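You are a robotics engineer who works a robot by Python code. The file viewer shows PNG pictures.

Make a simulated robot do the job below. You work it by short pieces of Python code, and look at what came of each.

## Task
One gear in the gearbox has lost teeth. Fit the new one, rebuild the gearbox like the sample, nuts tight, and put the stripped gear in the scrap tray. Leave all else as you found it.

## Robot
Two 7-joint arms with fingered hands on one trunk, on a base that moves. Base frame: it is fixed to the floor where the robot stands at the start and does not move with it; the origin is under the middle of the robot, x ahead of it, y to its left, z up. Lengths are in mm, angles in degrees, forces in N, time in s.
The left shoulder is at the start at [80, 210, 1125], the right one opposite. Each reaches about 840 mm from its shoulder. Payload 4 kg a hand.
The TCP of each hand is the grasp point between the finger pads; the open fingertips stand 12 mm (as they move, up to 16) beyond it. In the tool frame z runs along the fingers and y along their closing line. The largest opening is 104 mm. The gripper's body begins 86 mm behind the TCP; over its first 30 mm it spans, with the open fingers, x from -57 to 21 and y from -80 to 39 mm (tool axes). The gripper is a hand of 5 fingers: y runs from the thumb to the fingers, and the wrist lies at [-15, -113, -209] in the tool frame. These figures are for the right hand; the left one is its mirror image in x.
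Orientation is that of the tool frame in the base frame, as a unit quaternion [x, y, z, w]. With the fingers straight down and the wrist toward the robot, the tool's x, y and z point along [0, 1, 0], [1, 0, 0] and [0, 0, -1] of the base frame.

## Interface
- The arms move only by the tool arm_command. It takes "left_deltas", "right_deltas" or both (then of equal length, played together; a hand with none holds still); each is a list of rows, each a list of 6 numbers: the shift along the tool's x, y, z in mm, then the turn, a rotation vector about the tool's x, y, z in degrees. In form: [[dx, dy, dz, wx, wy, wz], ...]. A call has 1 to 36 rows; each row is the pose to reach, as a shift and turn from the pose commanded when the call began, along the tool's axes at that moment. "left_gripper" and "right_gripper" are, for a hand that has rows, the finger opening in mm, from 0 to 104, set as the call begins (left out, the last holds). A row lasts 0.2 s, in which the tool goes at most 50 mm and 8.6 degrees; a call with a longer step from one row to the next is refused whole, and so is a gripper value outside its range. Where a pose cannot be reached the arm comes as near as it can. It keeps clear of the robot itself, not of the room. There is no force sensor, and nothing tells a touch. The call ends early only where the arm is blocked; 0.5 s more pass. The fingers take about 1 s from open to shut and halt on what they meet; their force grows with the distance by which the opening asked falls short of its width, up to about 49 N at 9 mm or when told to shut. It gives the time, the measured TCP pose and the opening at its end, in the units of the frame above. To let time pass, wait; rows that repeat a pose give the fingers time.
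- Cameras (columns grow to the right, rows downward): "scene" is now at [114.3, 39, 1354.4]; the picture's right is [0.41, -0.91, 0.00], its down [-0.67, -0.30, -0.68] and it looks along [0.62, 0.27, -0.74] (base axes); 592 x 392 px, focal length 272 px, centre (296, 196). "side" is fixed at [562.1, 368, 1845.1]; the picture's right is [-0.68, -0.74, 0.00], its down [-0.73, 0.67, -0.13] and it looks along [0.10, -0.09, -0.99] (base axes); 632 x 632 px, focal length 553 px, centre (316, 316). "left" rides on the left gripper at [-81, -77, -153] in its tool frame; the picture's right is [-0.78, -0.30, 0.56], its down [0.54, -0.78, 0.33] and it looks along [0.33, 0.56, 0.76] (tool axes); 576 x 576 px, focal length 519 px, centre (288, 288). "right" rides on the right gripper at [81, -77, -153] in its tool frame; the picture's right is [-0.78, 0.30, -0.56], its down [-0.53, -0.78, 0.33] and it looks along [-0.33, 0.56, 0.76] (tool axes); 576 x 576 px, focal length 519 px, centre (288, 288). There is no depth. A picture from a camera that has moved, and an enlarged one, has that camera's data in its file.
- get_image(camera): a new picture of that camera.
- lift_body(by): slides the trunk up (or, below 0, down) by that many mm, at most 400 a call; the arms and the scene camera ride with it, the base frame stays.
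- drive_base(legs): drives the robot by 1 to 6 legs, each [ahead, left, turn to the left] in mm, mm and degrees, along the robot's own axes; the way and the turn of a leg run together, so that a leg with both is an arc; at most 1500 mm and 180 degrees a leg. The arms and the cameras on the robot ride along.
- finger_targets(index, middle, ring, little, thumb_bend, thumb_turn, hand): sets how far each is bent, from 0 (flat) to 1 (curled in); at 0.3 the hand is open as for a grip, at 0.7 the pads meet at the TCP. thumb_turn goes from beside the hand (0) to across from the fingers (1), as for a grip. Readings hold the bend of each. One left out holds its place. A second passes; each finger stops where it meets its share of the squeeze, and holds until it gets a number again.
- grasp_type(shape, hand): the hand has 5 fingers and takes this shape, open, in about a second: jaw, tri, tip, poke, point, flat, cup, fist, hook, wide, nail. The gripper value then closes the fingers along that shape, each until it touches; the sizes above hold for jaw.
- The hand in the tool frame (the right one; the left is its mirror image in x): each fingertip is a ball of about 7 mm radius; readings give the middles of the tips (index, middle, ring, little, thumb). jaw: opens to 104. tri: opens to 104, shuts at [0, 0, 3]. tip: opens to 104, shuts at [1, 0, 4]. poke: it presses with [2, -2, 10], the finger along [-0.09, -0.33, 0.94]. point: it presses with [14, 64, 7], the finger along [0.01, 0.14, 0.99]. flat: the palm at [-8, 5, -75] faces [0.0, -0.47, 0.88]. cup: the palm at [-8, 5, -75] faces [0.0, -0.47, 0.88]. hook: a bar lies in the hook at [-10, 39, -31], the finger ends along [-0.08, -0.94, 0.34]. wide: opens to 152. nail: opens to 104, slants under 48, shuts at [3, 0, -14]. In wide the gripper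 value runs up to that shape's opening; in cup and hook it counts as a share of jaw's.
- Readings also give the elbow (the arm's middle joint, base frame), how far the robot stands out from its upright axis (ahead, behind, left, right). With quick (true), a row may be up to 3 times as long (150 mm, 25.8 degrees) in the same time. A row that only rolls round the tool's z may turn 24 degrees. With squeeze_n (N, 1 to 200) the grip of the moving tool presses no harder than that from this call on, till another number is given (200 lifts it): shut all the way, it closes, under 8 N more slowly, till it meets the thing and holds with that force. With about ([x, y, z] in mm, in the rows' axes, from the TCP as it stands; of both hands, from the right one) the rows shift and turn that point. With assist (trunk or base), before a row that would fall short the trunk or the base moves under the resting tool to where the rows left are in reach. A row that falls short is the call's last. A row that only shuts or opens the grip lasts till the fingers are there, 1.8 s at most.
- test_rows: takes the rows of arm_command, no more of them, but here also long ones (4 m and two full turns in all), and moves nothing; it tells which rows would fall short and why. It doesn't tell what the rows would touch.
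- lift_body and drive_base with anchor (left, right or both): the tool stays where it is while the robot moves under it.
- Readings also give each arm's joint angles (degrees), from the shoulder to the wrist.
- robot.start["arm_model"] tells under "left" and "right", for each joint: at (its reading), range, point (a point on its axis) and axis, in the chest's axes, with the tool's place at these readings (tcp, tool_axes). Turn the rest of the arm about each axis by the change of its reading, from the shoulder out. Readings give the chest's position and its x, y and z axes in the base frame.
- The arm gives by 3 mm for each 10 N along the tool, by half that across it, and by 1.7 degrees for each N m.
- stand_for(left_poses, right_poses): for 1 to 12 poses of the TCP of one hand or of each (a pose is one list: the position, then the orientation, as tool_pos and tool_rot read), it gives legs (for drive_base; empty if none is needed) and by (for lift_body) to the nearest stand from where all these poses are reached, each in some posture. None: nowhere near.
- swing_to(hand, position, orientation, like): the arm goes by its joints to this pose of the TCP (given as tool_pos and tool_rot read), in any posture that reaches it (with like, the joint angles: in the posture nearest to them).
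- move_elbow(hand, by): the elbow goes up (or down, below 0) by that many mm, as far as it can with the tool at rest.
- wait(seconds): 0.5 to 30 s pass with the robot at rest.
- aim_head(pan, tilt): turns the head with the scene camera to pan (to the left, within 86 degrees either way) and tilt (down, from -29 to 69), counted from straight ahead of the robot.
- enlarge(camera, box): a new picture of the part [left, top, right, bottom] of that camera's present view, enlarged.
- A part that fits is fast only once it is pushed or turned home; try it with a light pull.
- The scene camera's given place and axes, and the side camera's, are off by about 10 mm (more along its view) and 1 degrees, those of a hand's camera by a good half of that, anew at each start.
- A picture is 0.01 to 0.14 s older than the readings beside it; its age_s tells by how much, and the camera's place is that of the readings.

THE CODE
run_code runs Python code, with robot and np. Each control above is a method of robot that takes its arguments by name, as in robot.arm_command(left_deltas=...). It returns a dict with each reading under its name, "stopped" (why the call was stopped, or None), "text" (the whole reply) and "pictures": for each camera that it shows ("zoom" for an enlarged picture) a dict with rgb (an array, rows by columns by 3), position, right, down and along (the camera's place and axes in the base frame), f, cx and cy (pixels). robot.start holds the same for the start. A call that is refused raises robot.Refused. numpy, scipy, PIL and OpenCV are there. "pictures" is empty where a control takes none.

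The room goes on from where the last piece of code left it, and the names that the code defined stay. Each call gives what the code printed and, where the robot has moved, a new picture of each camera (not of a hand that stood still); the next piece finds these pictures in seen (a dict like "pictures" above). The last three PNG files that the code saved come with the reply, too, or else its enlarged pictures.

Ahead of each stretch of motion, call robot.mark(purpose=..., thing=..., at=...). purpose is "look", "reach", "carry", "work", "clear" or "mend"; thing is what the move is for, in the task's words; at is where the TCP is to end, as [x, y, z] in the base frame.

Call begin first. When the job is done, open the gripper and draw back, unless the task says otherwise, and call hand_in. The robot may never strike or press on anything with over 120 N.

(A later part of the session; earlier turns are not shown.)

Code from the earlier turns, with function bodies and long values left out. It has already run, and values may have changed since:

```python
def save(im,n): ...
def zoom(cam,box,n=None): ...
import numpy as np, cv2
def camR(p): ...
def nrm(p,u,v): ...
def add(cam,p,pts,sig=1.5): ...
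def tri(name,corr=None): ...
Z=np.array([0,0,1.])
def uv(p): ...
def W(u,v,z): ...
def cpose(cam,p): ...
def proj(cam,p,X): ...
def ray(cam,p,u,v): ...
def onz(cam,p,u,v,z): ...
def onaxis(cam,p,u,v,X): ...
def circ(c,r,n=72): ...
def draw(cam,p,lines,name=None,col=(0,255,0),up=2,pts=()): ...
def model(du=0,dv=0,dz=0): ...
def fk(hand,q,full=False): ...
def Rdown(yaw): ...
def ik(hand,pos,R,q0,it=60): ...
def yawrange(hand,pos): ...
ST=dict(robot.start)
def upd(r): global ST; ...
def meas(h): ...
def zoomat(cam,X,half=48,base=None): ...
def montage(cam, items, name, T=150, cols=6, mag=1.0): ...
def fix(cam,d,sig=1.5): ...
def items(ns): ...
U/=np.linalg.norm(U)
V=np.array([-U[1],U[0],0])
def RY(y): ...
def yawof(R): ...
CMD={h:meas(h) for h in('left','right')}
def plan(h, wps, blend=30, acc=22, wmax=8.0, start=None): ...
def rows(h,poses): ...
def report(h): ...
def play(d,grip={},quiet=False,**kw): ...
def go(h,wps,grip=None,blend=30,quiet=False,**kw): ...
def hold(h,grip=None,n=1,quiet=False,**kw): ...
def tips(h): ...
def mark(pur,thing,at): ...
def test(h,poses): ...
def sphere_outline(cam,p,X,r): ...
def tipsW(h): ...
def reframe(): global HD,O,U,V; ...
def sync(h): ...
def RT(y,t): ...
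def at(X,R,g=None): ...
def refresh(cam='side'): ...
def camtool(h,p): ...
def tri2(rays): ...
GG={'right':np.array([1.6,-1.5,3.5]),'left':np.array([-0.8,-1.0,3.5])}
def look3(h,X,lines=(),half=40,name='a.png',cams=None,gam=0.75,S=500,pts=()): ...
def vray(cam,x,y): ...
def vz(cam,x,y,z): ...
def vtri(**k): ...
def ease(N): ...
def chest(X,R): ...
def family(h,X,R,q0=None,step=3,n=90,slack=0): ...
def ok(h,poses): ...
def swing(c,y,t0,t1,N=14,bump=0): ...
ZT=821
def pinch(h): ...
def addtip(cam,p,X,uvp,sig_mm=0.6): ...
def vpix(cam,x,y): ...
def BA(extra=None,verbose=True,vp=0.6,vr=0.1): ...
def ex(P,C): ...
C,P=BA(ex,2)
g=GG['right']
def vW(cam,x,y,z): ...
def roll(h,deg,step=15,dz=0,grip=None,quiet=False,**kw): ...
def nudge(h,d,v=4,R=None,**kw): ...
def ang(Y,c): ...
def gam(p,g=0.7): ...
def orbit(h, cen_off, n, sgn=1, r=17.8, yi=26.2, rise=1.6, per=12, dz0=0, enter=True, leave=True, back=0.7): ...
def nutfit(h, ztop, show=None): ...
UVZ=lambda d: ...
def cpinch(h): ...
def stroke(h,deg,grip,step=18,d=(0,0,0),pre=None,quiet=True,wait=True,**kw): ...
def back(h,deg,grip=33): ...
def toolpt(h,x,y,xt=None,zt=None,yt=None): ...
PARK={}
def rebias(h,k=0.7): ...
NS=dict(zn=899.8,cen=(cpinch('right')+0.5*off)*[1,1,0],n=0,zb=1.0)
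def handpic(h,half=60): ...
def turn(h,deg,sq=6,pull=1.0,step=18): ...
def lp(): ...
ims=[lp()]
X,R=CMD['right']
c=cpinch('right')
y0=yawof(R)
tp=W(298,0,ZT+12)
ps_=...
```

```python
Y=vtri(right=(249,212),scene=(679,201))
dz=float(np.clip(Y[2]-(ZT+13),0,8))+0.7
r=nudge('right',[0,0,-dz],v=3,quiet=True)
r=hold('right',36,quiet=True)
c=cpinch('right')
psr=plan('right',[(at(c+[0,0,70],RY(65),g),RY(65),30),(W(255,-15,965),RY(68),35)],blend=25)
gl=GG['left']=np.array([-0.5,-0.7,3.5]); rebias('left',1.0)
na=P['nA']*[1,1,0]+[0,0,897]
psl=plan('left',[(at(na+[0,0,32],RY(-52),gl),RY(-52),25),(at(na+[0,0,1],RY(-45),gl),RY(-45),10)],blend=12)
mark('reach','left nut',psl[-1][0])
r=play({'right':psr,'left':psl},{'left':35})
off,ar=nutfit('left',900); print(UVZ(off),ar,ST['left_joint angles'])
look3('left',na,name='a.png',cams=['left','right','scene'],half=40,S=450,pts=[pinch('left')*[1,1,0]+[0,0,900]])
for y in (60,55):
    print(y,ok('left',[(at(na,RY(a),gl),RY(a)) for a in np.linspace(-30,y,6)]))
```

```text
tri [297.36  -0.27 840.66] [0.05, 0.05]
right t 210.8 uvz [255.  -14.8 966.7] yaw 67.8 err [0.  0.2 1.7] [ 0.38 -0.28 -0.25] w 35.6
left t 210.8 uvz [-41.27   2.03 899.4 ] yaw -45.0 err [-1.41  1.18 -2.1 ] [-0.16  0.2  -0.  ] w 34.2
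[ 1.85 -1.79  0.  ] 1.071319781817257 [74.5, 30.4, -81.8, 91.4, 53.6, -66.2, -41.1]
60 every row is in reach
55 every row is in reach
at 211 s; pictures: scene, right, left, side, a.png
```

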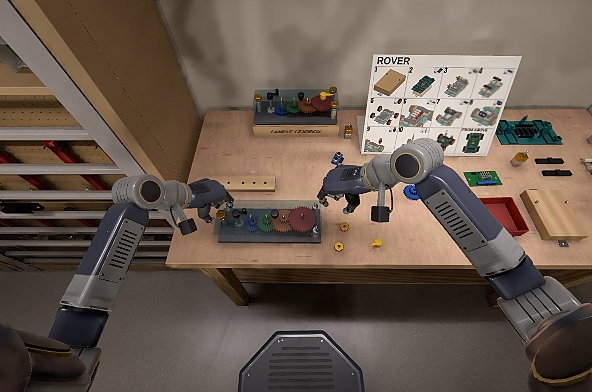

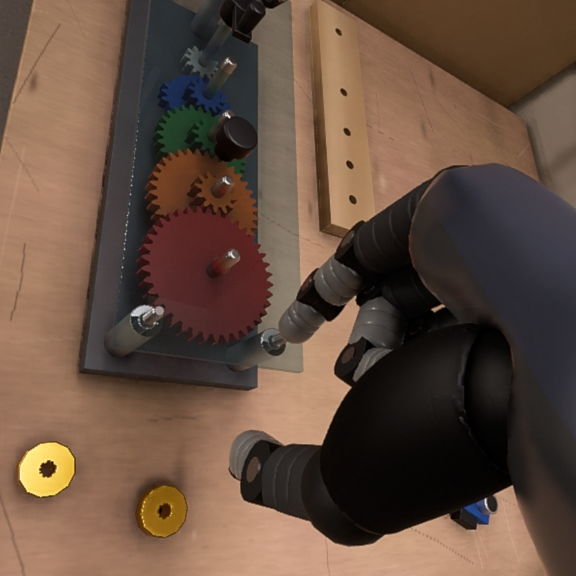

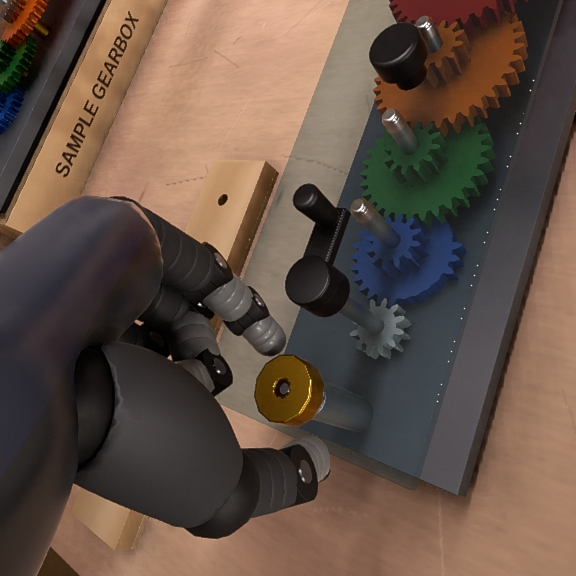

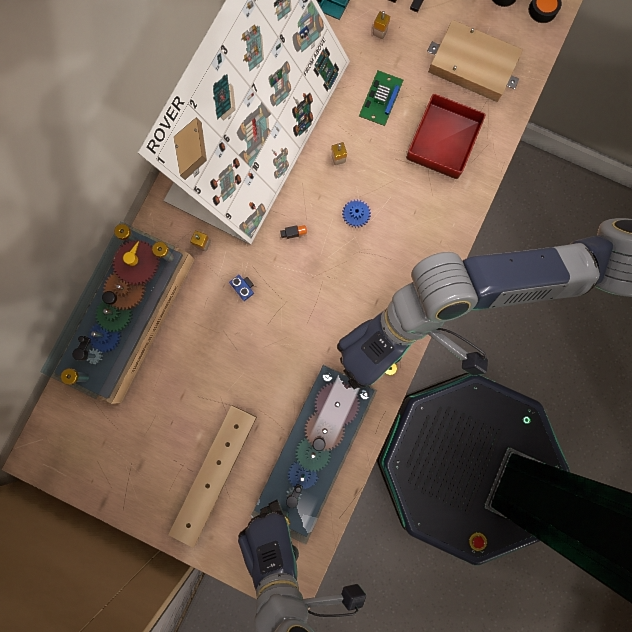

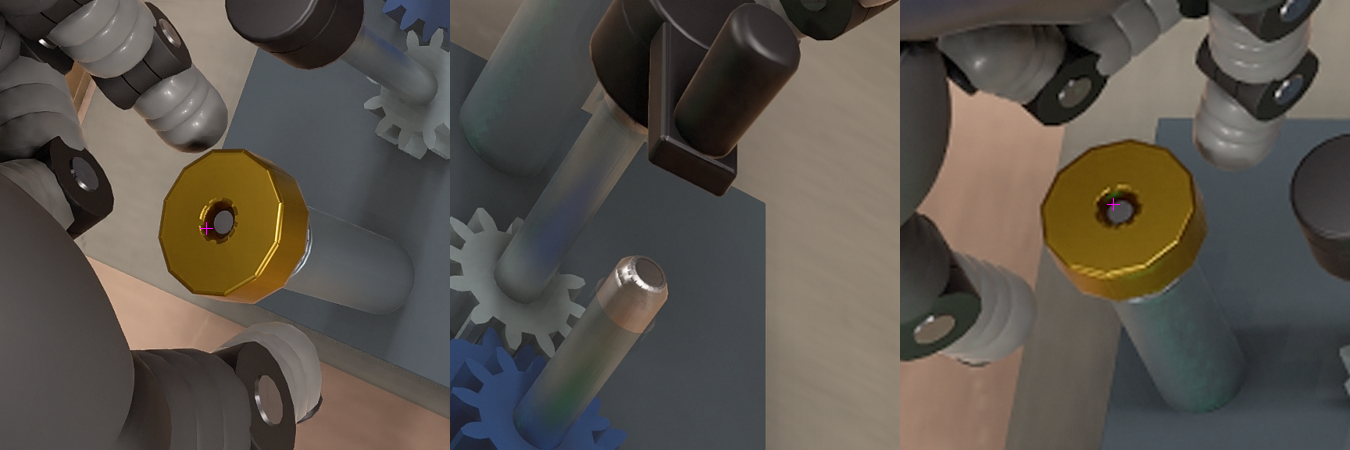

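```python
PARK['B']=W(297.4,-0.3,834)
def turn(h,deg,sq=6,pull=0.0,step=18,say=True):
    off,ar=nutfit(h,NS['zn']); c=cpinch(h); NS['cen']=NS['cen']+0.3*((c+off)*[1,1,0]-NS['cen'])
    if np.linalg.norm(off)>6 or not 0.95<ar<1.2: print('bad fit',UVZ(off),ar); return False
    zt=NS['zn']-4+NS['zb']; rise=deg/360*0.8
    pre=off*0.6+Z*(zt-c[2]); d=(NS['cen']-c)*[1,1,0]+Z*(zt-c[2]+rise+pull)
    okk=stroke(h,deg,0,step=step,d=d,pre=pre if np.linalg.norm(off)>1.5 else None,squeeze_n=sq); NS['zn']+=rise; NS['n']+=1; NS['deg']=NS.get('deg',0)+deg
    t=tips(h)
    if say: print(NS['n'],'off',UVZ(off)[:2].round(1),'ar %.3f'%ar,'w',ST[h+'_gripper_width'],'x',t[0,0],t[2,0],'y',t[0,1],t[2,1],'err',UVZ(meas(h)[0]-CMD[h][0]).round(1),'z %.1f'%(pinch(h)[2]-NS['zn']))
    return okk and ST[h+'_gripper_width']>15 and abs(t[2,0])<3.5
NS=dict(zn=900.0,cen=(cpinch('left')+0.6*off)*[1,1,0],n=0,zb=1.5)
mark('work','unscrew the left nut',CMD['left'][0])
ims=[handpic('left')[::2,::2]]
okk=turn('left',100,sq=10,step=11); ims.append(handpic('left')[::2,::2])
for i in range(3):
    if not okk or not back('left',-110,31): break
    if i==0: pa=gam(zoomat('scene',na,22))
    okk=turn('left',110); ims.append(handpic('left')[::2,::2])
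save(np.hstack(ims),'a.png'); save(pa,'b.png')
```

```text
1 off [ 1.8 -1.8] ar 1.072 w 16.7 x 0.4 1.1 y 15.6 -14.5 err [-0.7  2.4 -2.6] z -5.1
2 off [-2.2  1.2] ar 1.077 w 21.8 x 0.3 -0.6 y 18.9 -17.9 err [-0.4  2.  -1.3] z -3.8
3 off [0.3 0.1] ar 1.077 w 18.8 x 0.1 -1.0 y 17.2 -18.0 err [-0.7  0.8 -1.6] z -4.1
4 off [-1.2 -0.3] ar 1.088 w 20.6 x -0.8 -0.3 y 15.5 -17.4 err [-0.6  0.6 -1.6] z -4.1
at 230 s; pictures: scene, left, side, a.png, b.png
```

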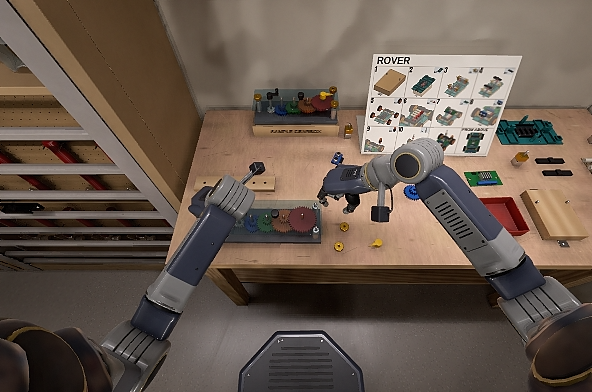

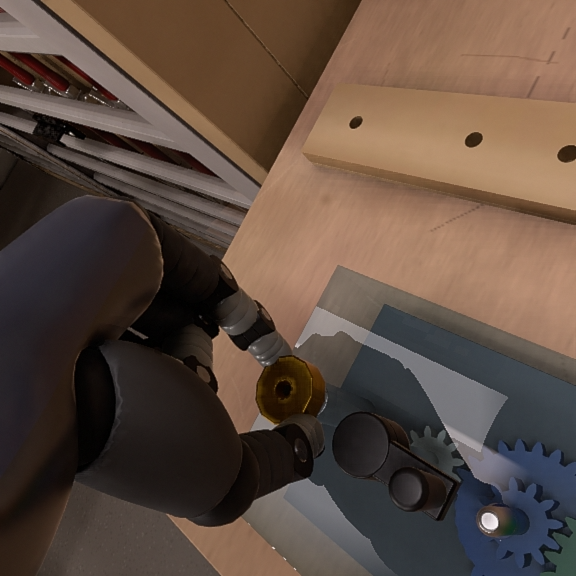

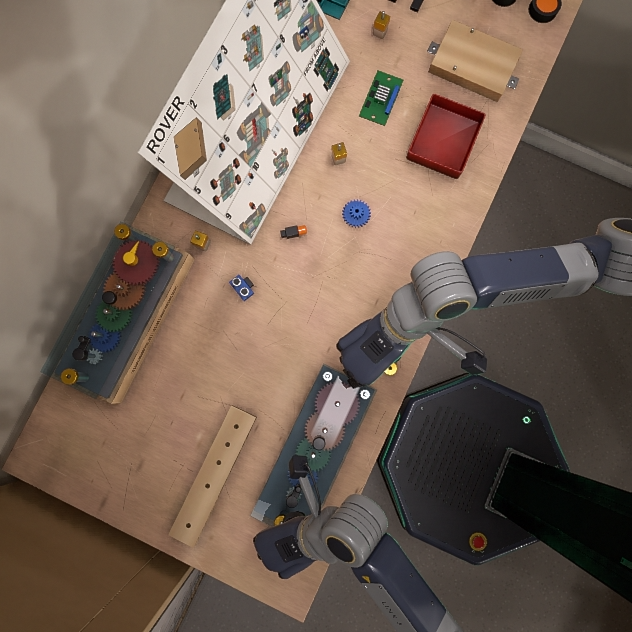

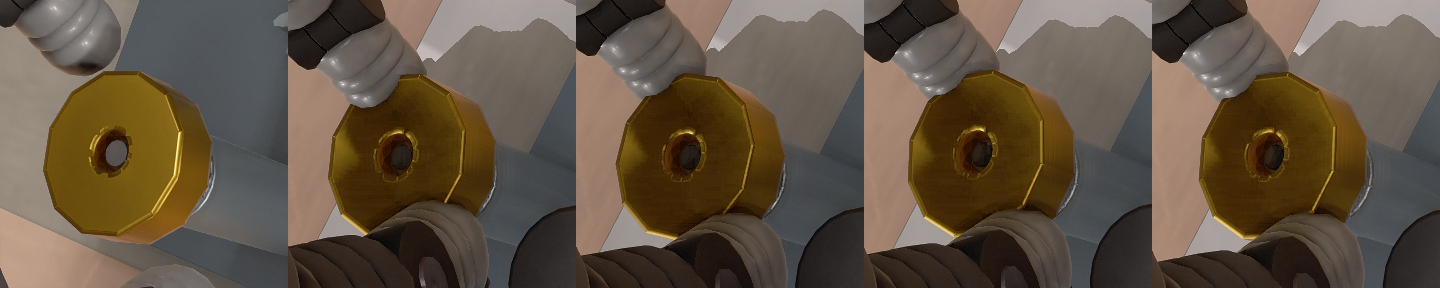

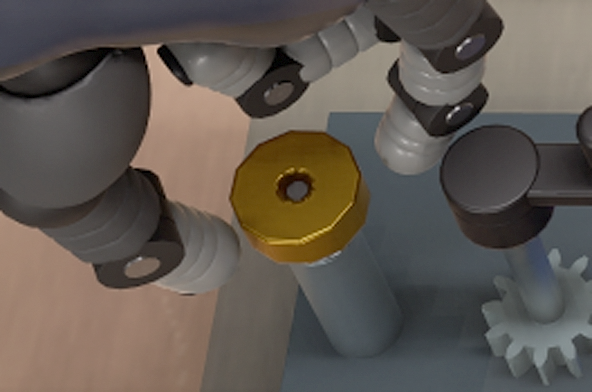

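```python
ims=[]
for i in range(14):
    if not okk or not back('left',-110,31): break
    if i in(0,6,13): ims.append(gam(zoomat('scene',na,22))[60:392,150:450])
    okk=turn('left',110,pull=3.0 if i==13 else 0,say=(i%4==1) or i==13)
print(NS,okk)
save(np.hstack(ims),'a.png')
look3('left',na,name='b.png',cams=['left','side'],half=35,S=450)
```

```text
6 off [2.5 0.5] ar 1.048 w 18.2 x 0.0 -1.2 y 17.1 -17.4 err [-1.2  2.  -1.2] z -3.7
10 off [-2.1  0.5] ar 1.070 w 22.7 x -1.8 0.2 y 16.8 -17.3 err [-0.3  1.4 -1.8] z -4.3
14 off [-1.6  0.1] ar 1.053 w 20.0 x 0.4 -0.9 y 15.8 -18.4 err [-0.2  1.3 -1.5] z -4.0
18 off [ 1.1 -1.1] ar 1.078 w 21.0 x -0.6 -1.5 y 16.7 -17.4 err [-2.   0.8 -3.5] z -3.0
{'zn': 904.3777777777772, 'cen': array([447.86, 555.68,   0.  ]), 'n': 18, 'zb': 1.5, 'deg': 1970} True
at 303 s; pictures: scene, left, side, a.png, b.png
```

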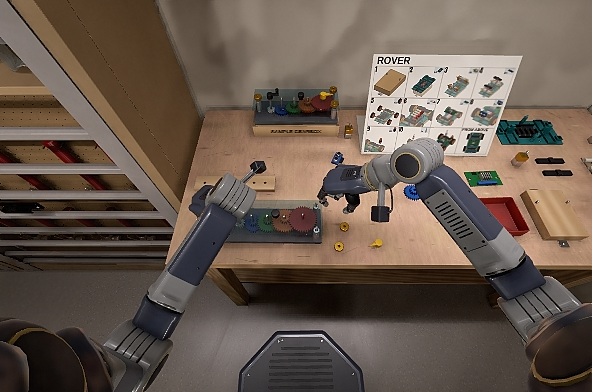

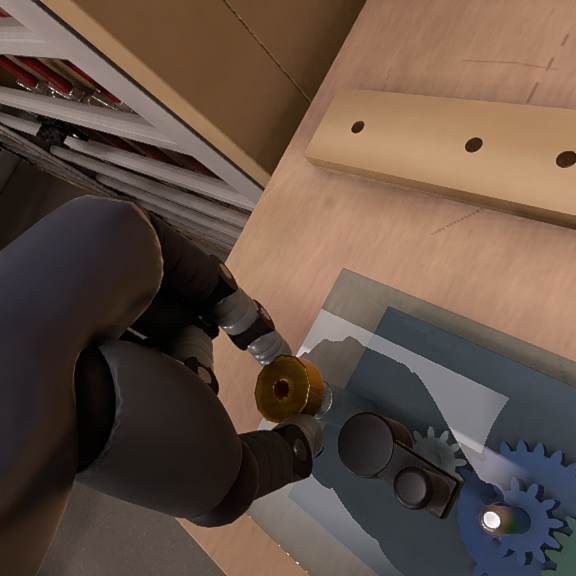

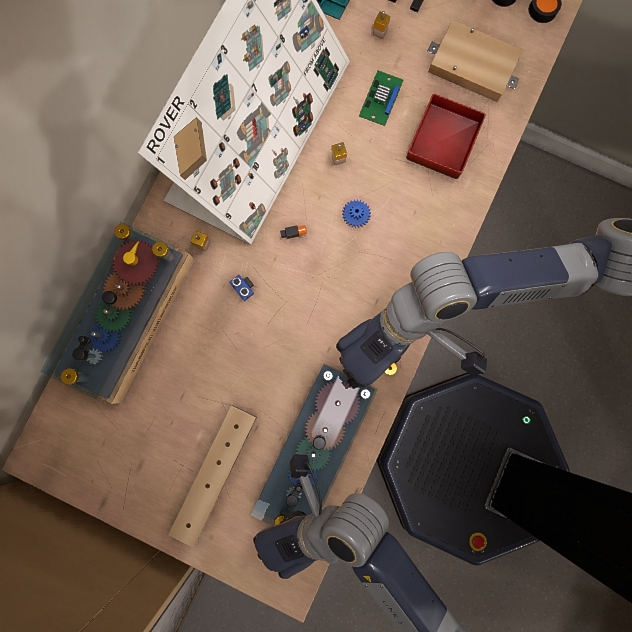

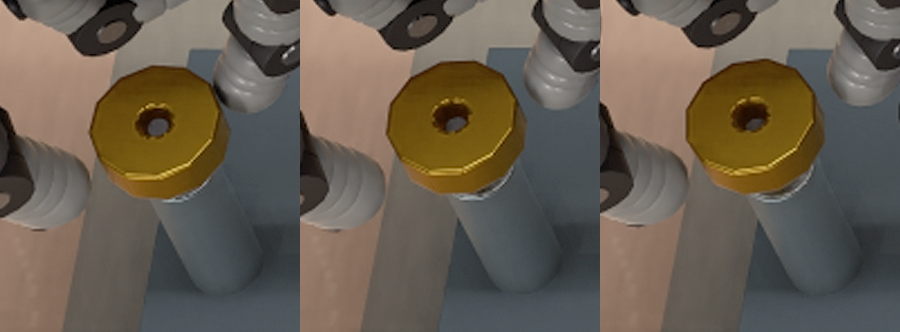

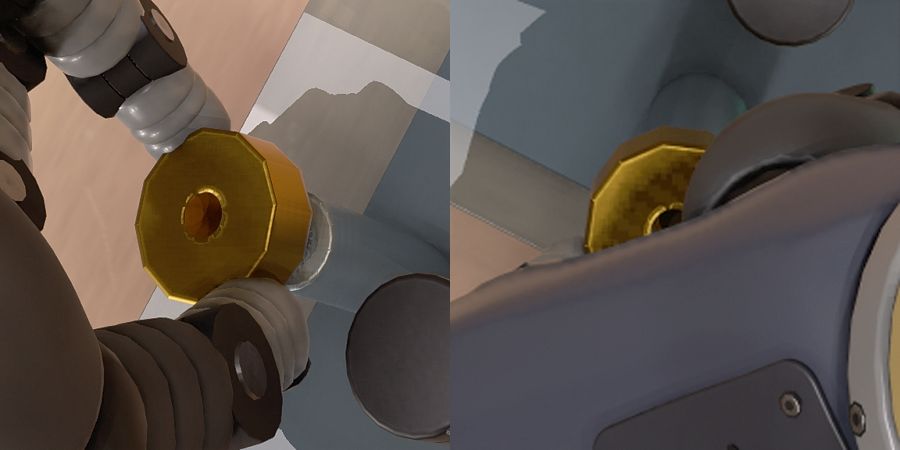

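```python
pa=handpic('left')
mark('work','lift the left nut',CMD['left'][0]+[0,0,4])
c=cpinch('left')
r=play({'left':[(at(c+[0,0,z],RY(55+a),gl),RY(55+a)) for z,a in [(1.5,3),(3.5,5)]]}); print(tips('left'))
save(np.hstack([pa,handpic('left')]),'a.png')
```

```text
left t 304.1 uvz [-38.88   0.45 907.5 ] yaw 60.1 err [-0.85  1.01 -4.38] [0.05 0.1  0.06] w 20.6
[[ -0.6  16.7   3.9]
 [  8.1  -3.2 -59.6]
 [ -0.4 -18.6   2.6]]
at 304 s; pictures: scene, left, side, a.png
```

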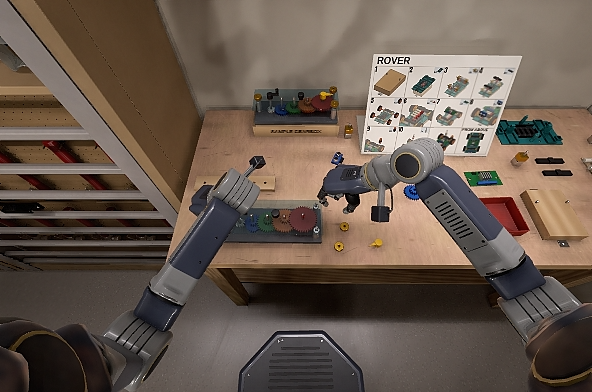

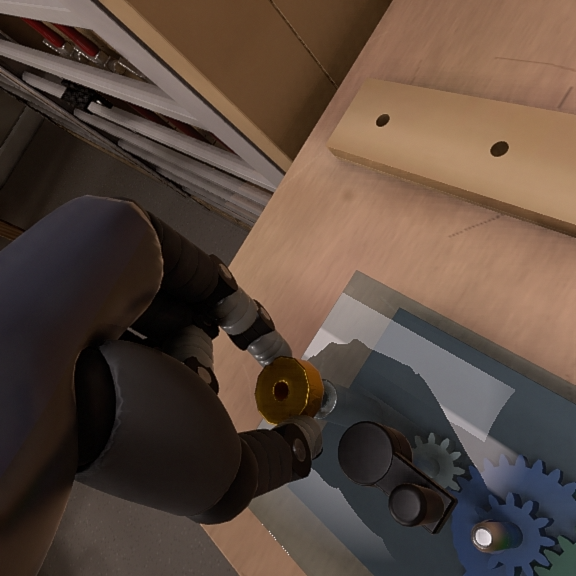

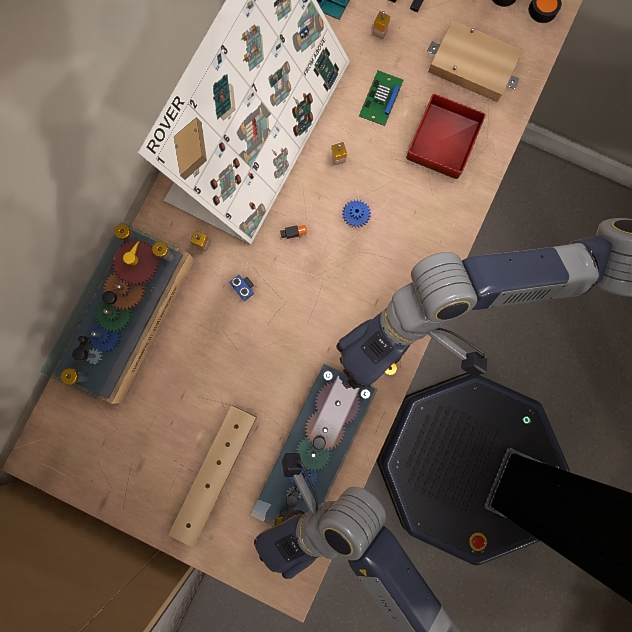

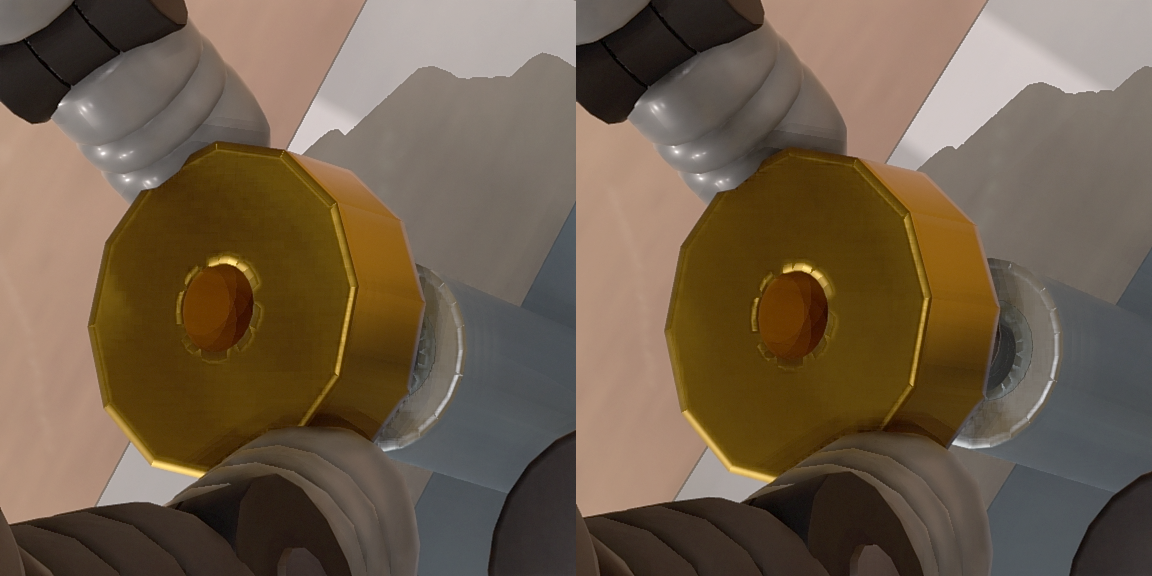

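```python
X,R=CMD['left']; c=cpinch('left'); y0=yawof(R); bias=-2.5*Z
tp=W(-88,145,836.7+9.5)
mark('carry','left nut',at(tp,RY(-5),gl))
ps_=[(at(c+[0,0,z],RY(y0+a),gl),RY(y0+a)) for z,a in [(2,0),(5,-2),(9,-4)]]
ps_+=plan('left',[(at(c+[0,0,24],RY(y0-8),gl),RY(y0-8),12),(at(tp-bias+[0,0,65]-25*V,RY(10),gl),RY(10),35),(at(tp-bias+[0,0,14],RY(-5),gl),RY(-5),25),(at(tp-bias+[0,0,4],RY(-5),gl),RY(-5),8)],blend=[8,25,8],start=ps_[-1])
t=ok('left',ps_); print(t)
if 'every' in t:
    r=play({'left':ps_}); print(tips('left'))
look3('left',tp,name='a.png',cams=['left','scene','right'],half=35,S=450)
```

```text
every row is in reach
left t 308.0 uvz [-89.66 146.42 855.9 ] yaw -4.8 err [-1.23  0.68 -0.3 ] [0.13 0.22 0.25] w 20.6
[[ -1.3  16.6   4.2]
 [  8.7  -2.3 -53.7]
 [ -0.4 -19.4   3.3]]
at 308 s; pictures: scene, left, side, a.png
```

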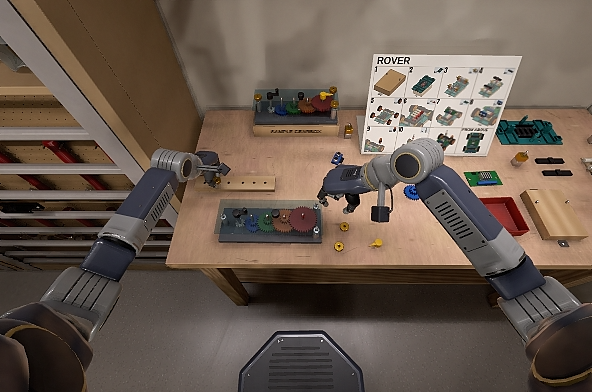

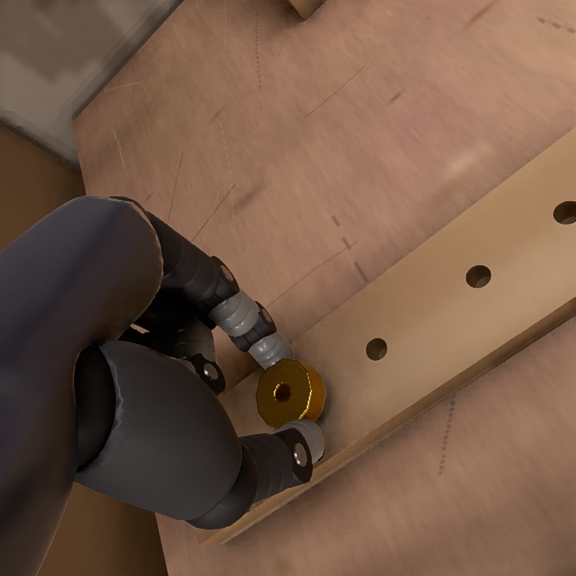

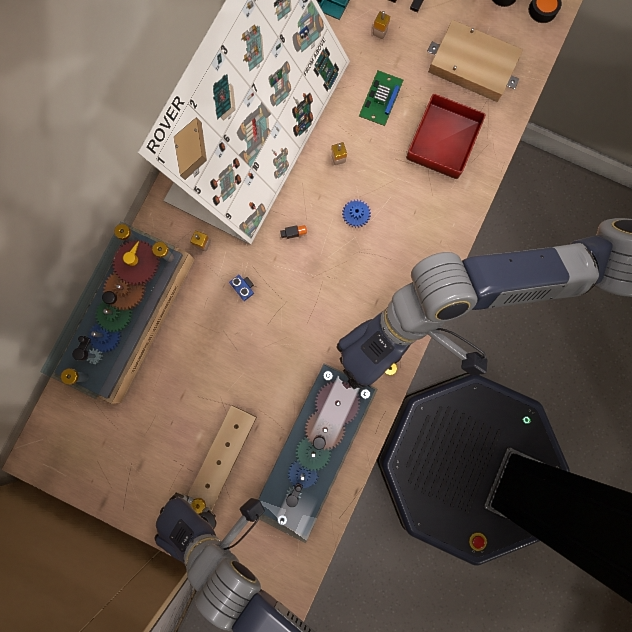

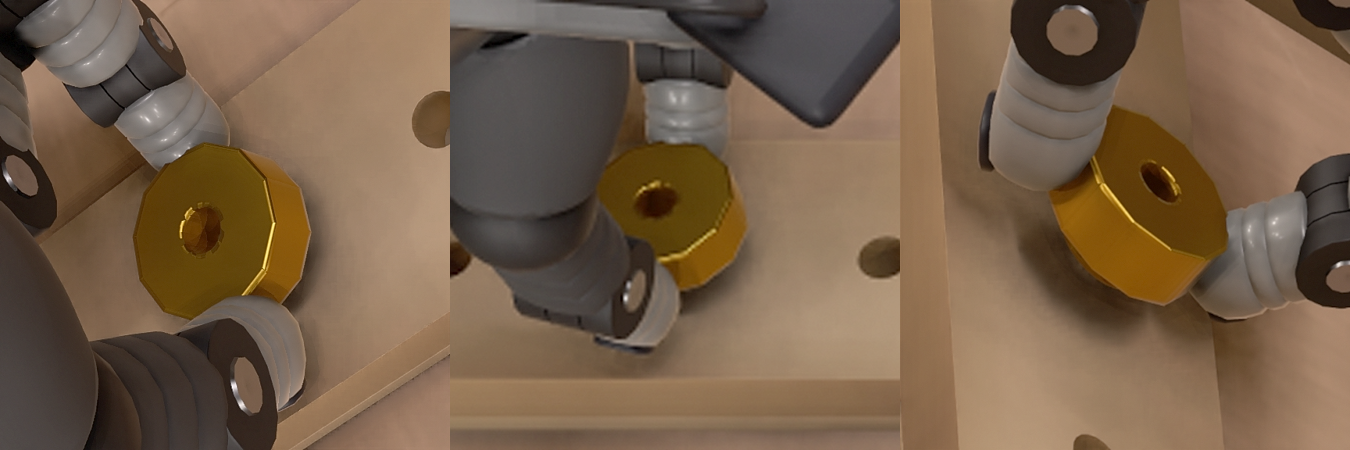

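```python
Y=vtri(left=(203,229),scene=(655,200),right=(1161,181))
dz=float(np.clip(Y[2]-(836.7+13),0,9))+0.7
r=nudge('left',[0,0,-dz],v=3,quiet=True); PARK['A']=Y*[1,1,0]+[0,0,849.7]
r=hold('left',33,quiet=True)
c=cpinch('left'); kn=P['knob']*[1,1,0]+[0,0,895.5]
mark('reach','cover knob',at(kn,RY(-62),gl))
psl=plan('left',[(at(c+[0,0,105],RY(-10),gl),RY(-10),35),(at(kn+[0,0,52],RY(-60),gl),RY(-60),35),(at(kn+[0,0,22],RY(-62),gl),RY(-62),15)],blend=[40,15])
psr=plan('right',[(W(335,-30,960),RY(68),20)])
t=ok('left',psl); print(t)
if 'every' in t: r=play({'left':psl,'right':psr},{'left':30})
look3('left',kn+[0,0,12],name='a.png',cams=['left','scene','right'],half=45,S=500,lines=[circ(P['knob'],10)],pts=[pinch('left')*[1,1,0]+[0,0,907]])
```

```text
tri [-88.4  143.79 854.15] [1.48, 1.05, 0.8]
every row is in reach
left t 313.4 uvz [104.33   2.38 918.3 ] yaw -62.0 err [ 0.48  1.22 -2.7 ] [ 0.22  0.13 -0.05] w 31.1
right t 313.4 uvz [335.3  -31.02 960.6 ] yaw 67.6 err [ 0.3  -1.02  0.6 ] [ 0.38 -0.28 -0.36] w 35.6
at 313 s; pictures: scene, right, left, side, a.png
```

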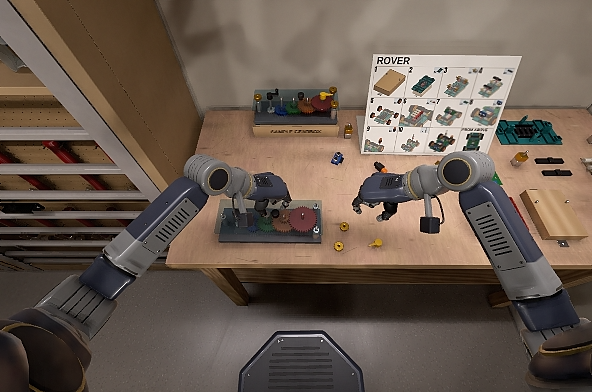

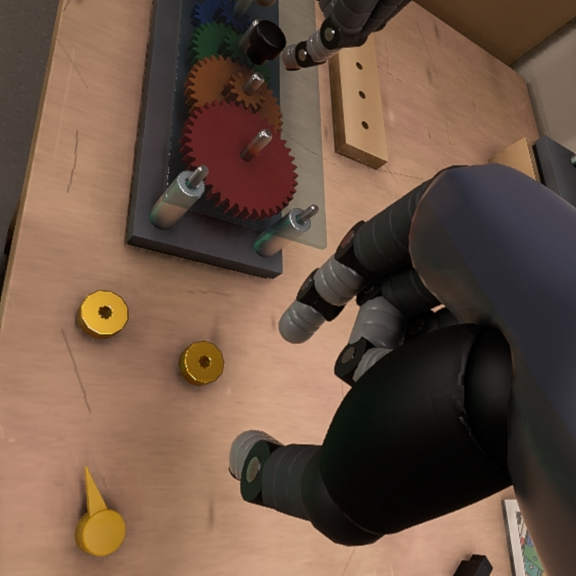

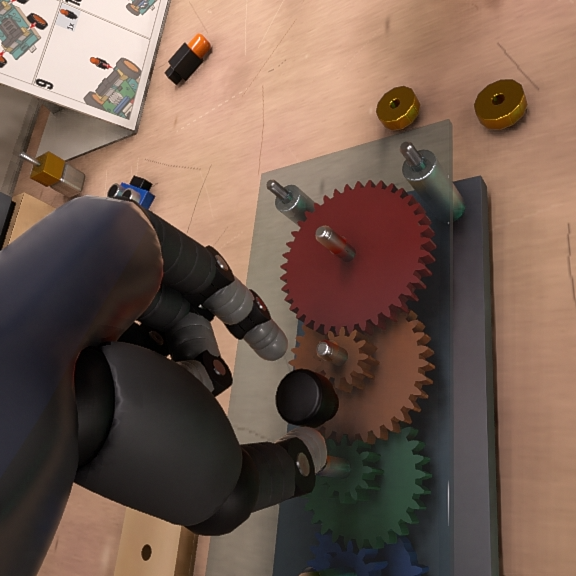

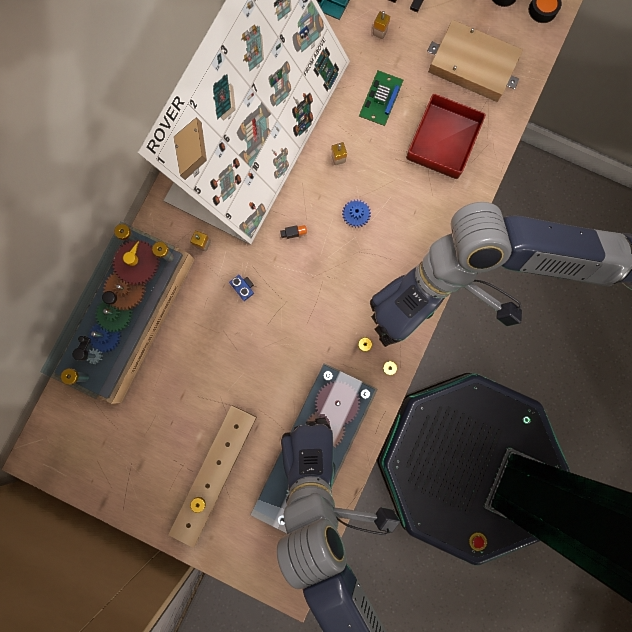

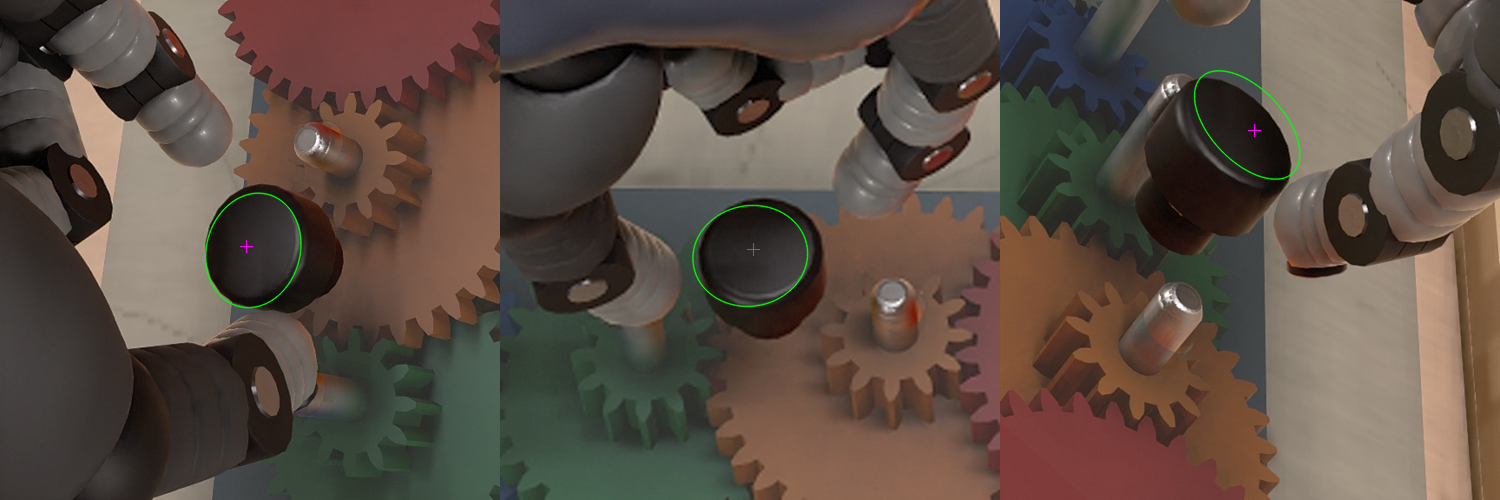

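```python
rebias('left',0.8)
off=vW('left',253,247,907)-pinch('left'); off[2]=895.2-pinch('left')[2]; print(UVZ(off))
r=nudge('left',off,v=8)
look3('left',kn+[0,0,6],name='a.png',cams=['left','scene','right'],half=35,S=500,pts=[pinch('left')*[1,1,0]+[0,0,907]])
```

```text
[ -0.04  -1.33 -19.6 ]
left t 314.2 uvz [103.08  -1.1  899.1 ] yaw -61.9 err [-1.12 -1.91 -0.14] [0.23 0.01 0.06] w 31.0
at 314 s; pictures: scene, left, side, a.png
```

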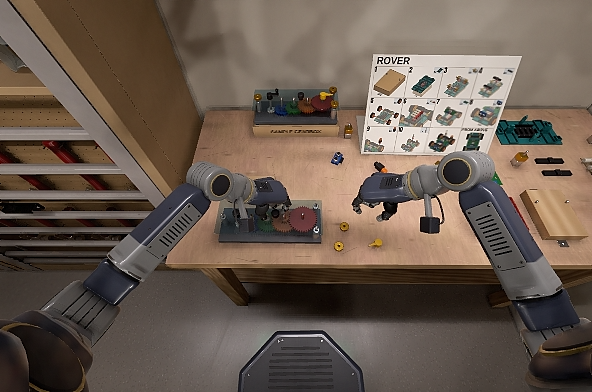

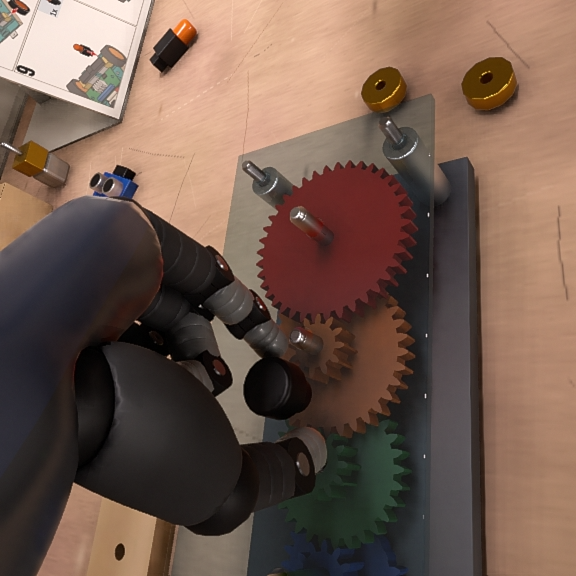

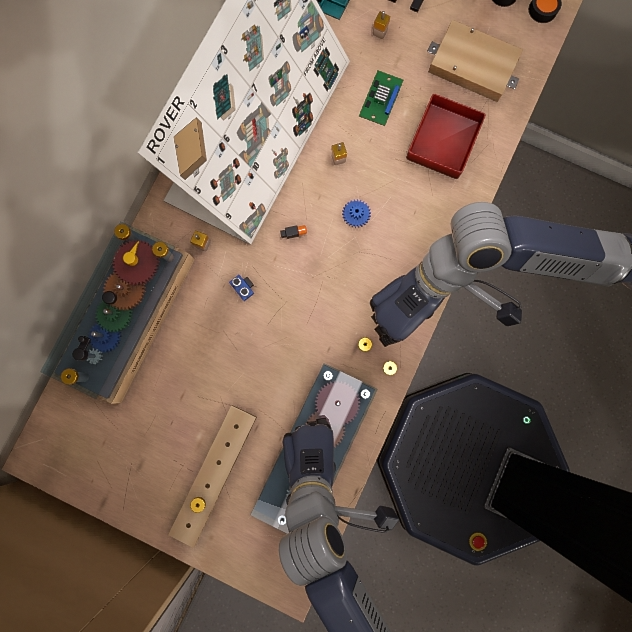

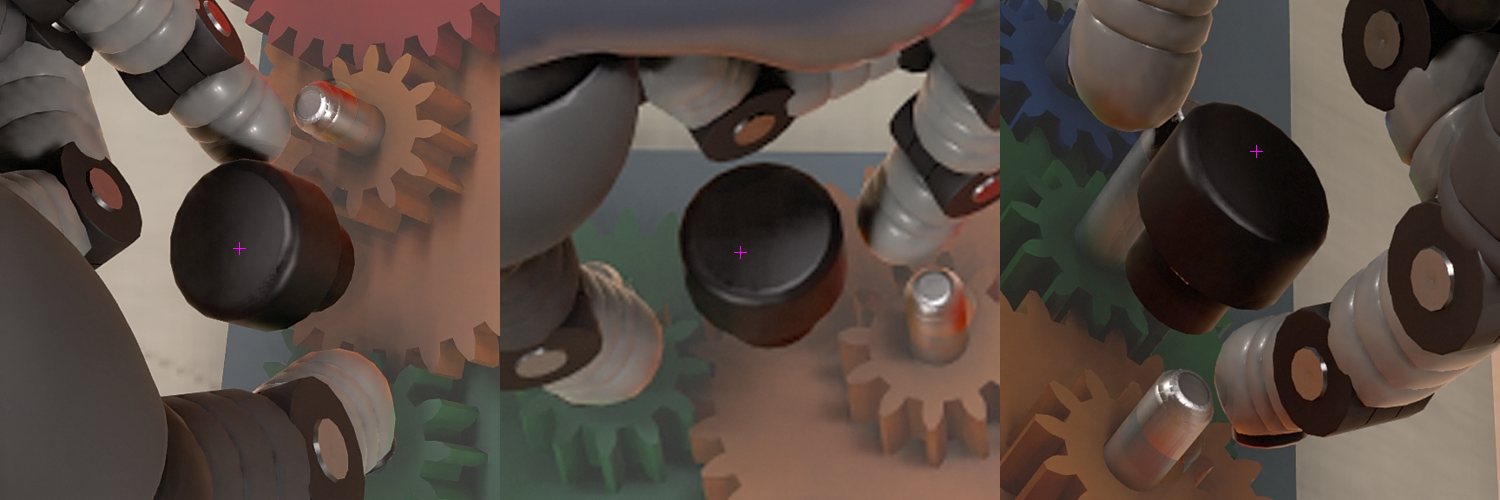

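```python
r=nudge('left',0.8*CMD['left'][1][:,1]-[0,0,0.4],grip=0,squeeze_n=12,quiet=True)
r=hold('left',0); print(tips('left'))
pa=handpic('left',70)
mark('carry','cover',CMD['left'][0]+[0,0,9])
r=nudge('left',[0,0,9],v=3); print(tips('left'))
save(np.hstack([pa,handpic('left',70)]),'a.png')
def rect(z): return np.array([W(-56,-52,z),W(228,-52,z),W(228,52,z),W(-56,52,z),W(-56,-52,z)])
p=zoom('scene',[205,180,335,266]); draw('scene',p,[rect(887.3+9)],'b.png',up=2)
```

```text
left t 316.2 uvz [103.57  -0.11 897.9 ] yaw -62.0 err [-1.33 -1.29 -0.94] [ 0.01 -0.23 -0.05] w 15.5
[[ -2.6  13.3   4.3]
 [  8.5  -4.1 -54.5]
 [ -1.5 -18.1   2.7]]
left t 318.0 uvz [103.81   0.76 906.7 ] yaw -62.1 err [-1.1  -0.42 -1.14] [-0.11 -0.01 -0.15] w 13.9
[[ -0.7  13.4   4. ]
 [  7.9  -1.8 -58.4]
 [ -0.8 -16.4   3.2]]
at 318 s; pictures: scene, left, side, a.png, b.png
```

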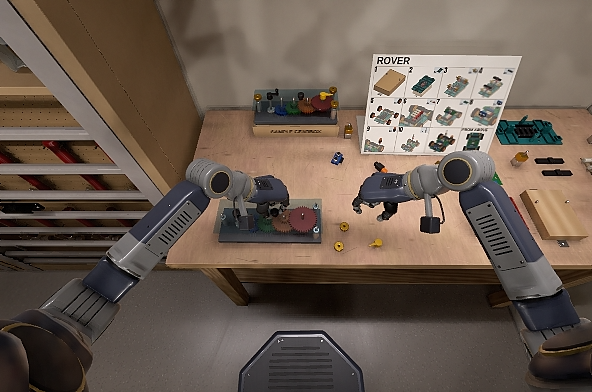

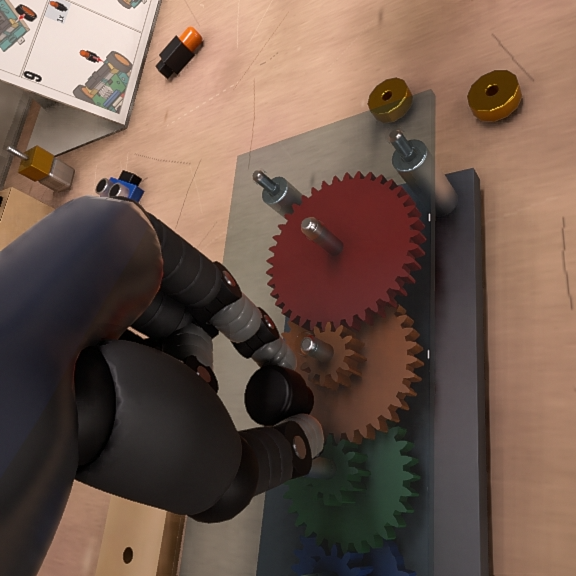

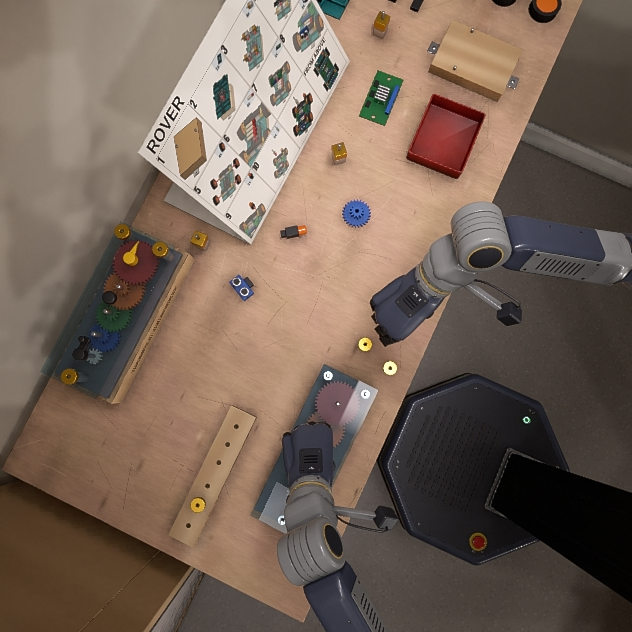

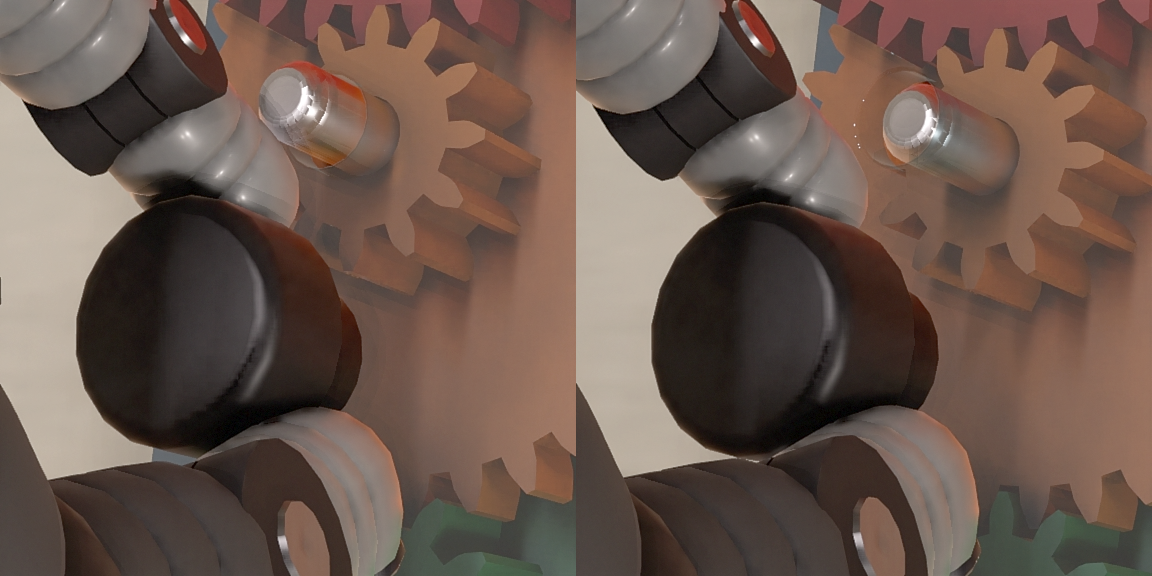

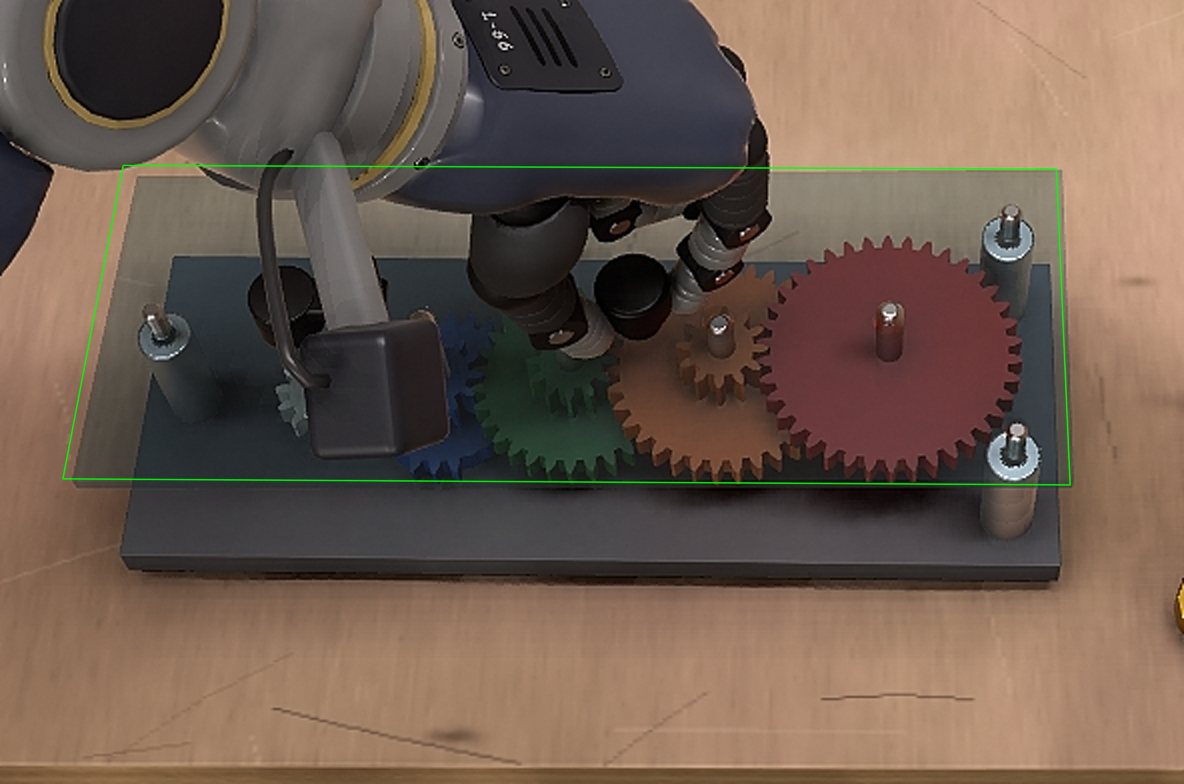

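```python
r=nudge('left',[0,0,9],v=3); print(tips('left'))
p=zoom('scene',[205,180,335,266]); draw('scene',p,[rect(887.3+18)],'b.png',up=2)
save(handpic('left',70),'a.png')
```

```text
left t 318.9 uvz [104.79   0.81 915.9 ] yaw -62.0 err [-0.11 -0.37 -0.94] [-0.11 -0.12 -0.05] w 13.8
[[ -0.7  13.4   4. ]
 [  7.9  -1.8 -58.4]
 [ -0.8 -18.1   3.1]]
at 319 s; pictures: scene, left, side, b.png, a.png
```

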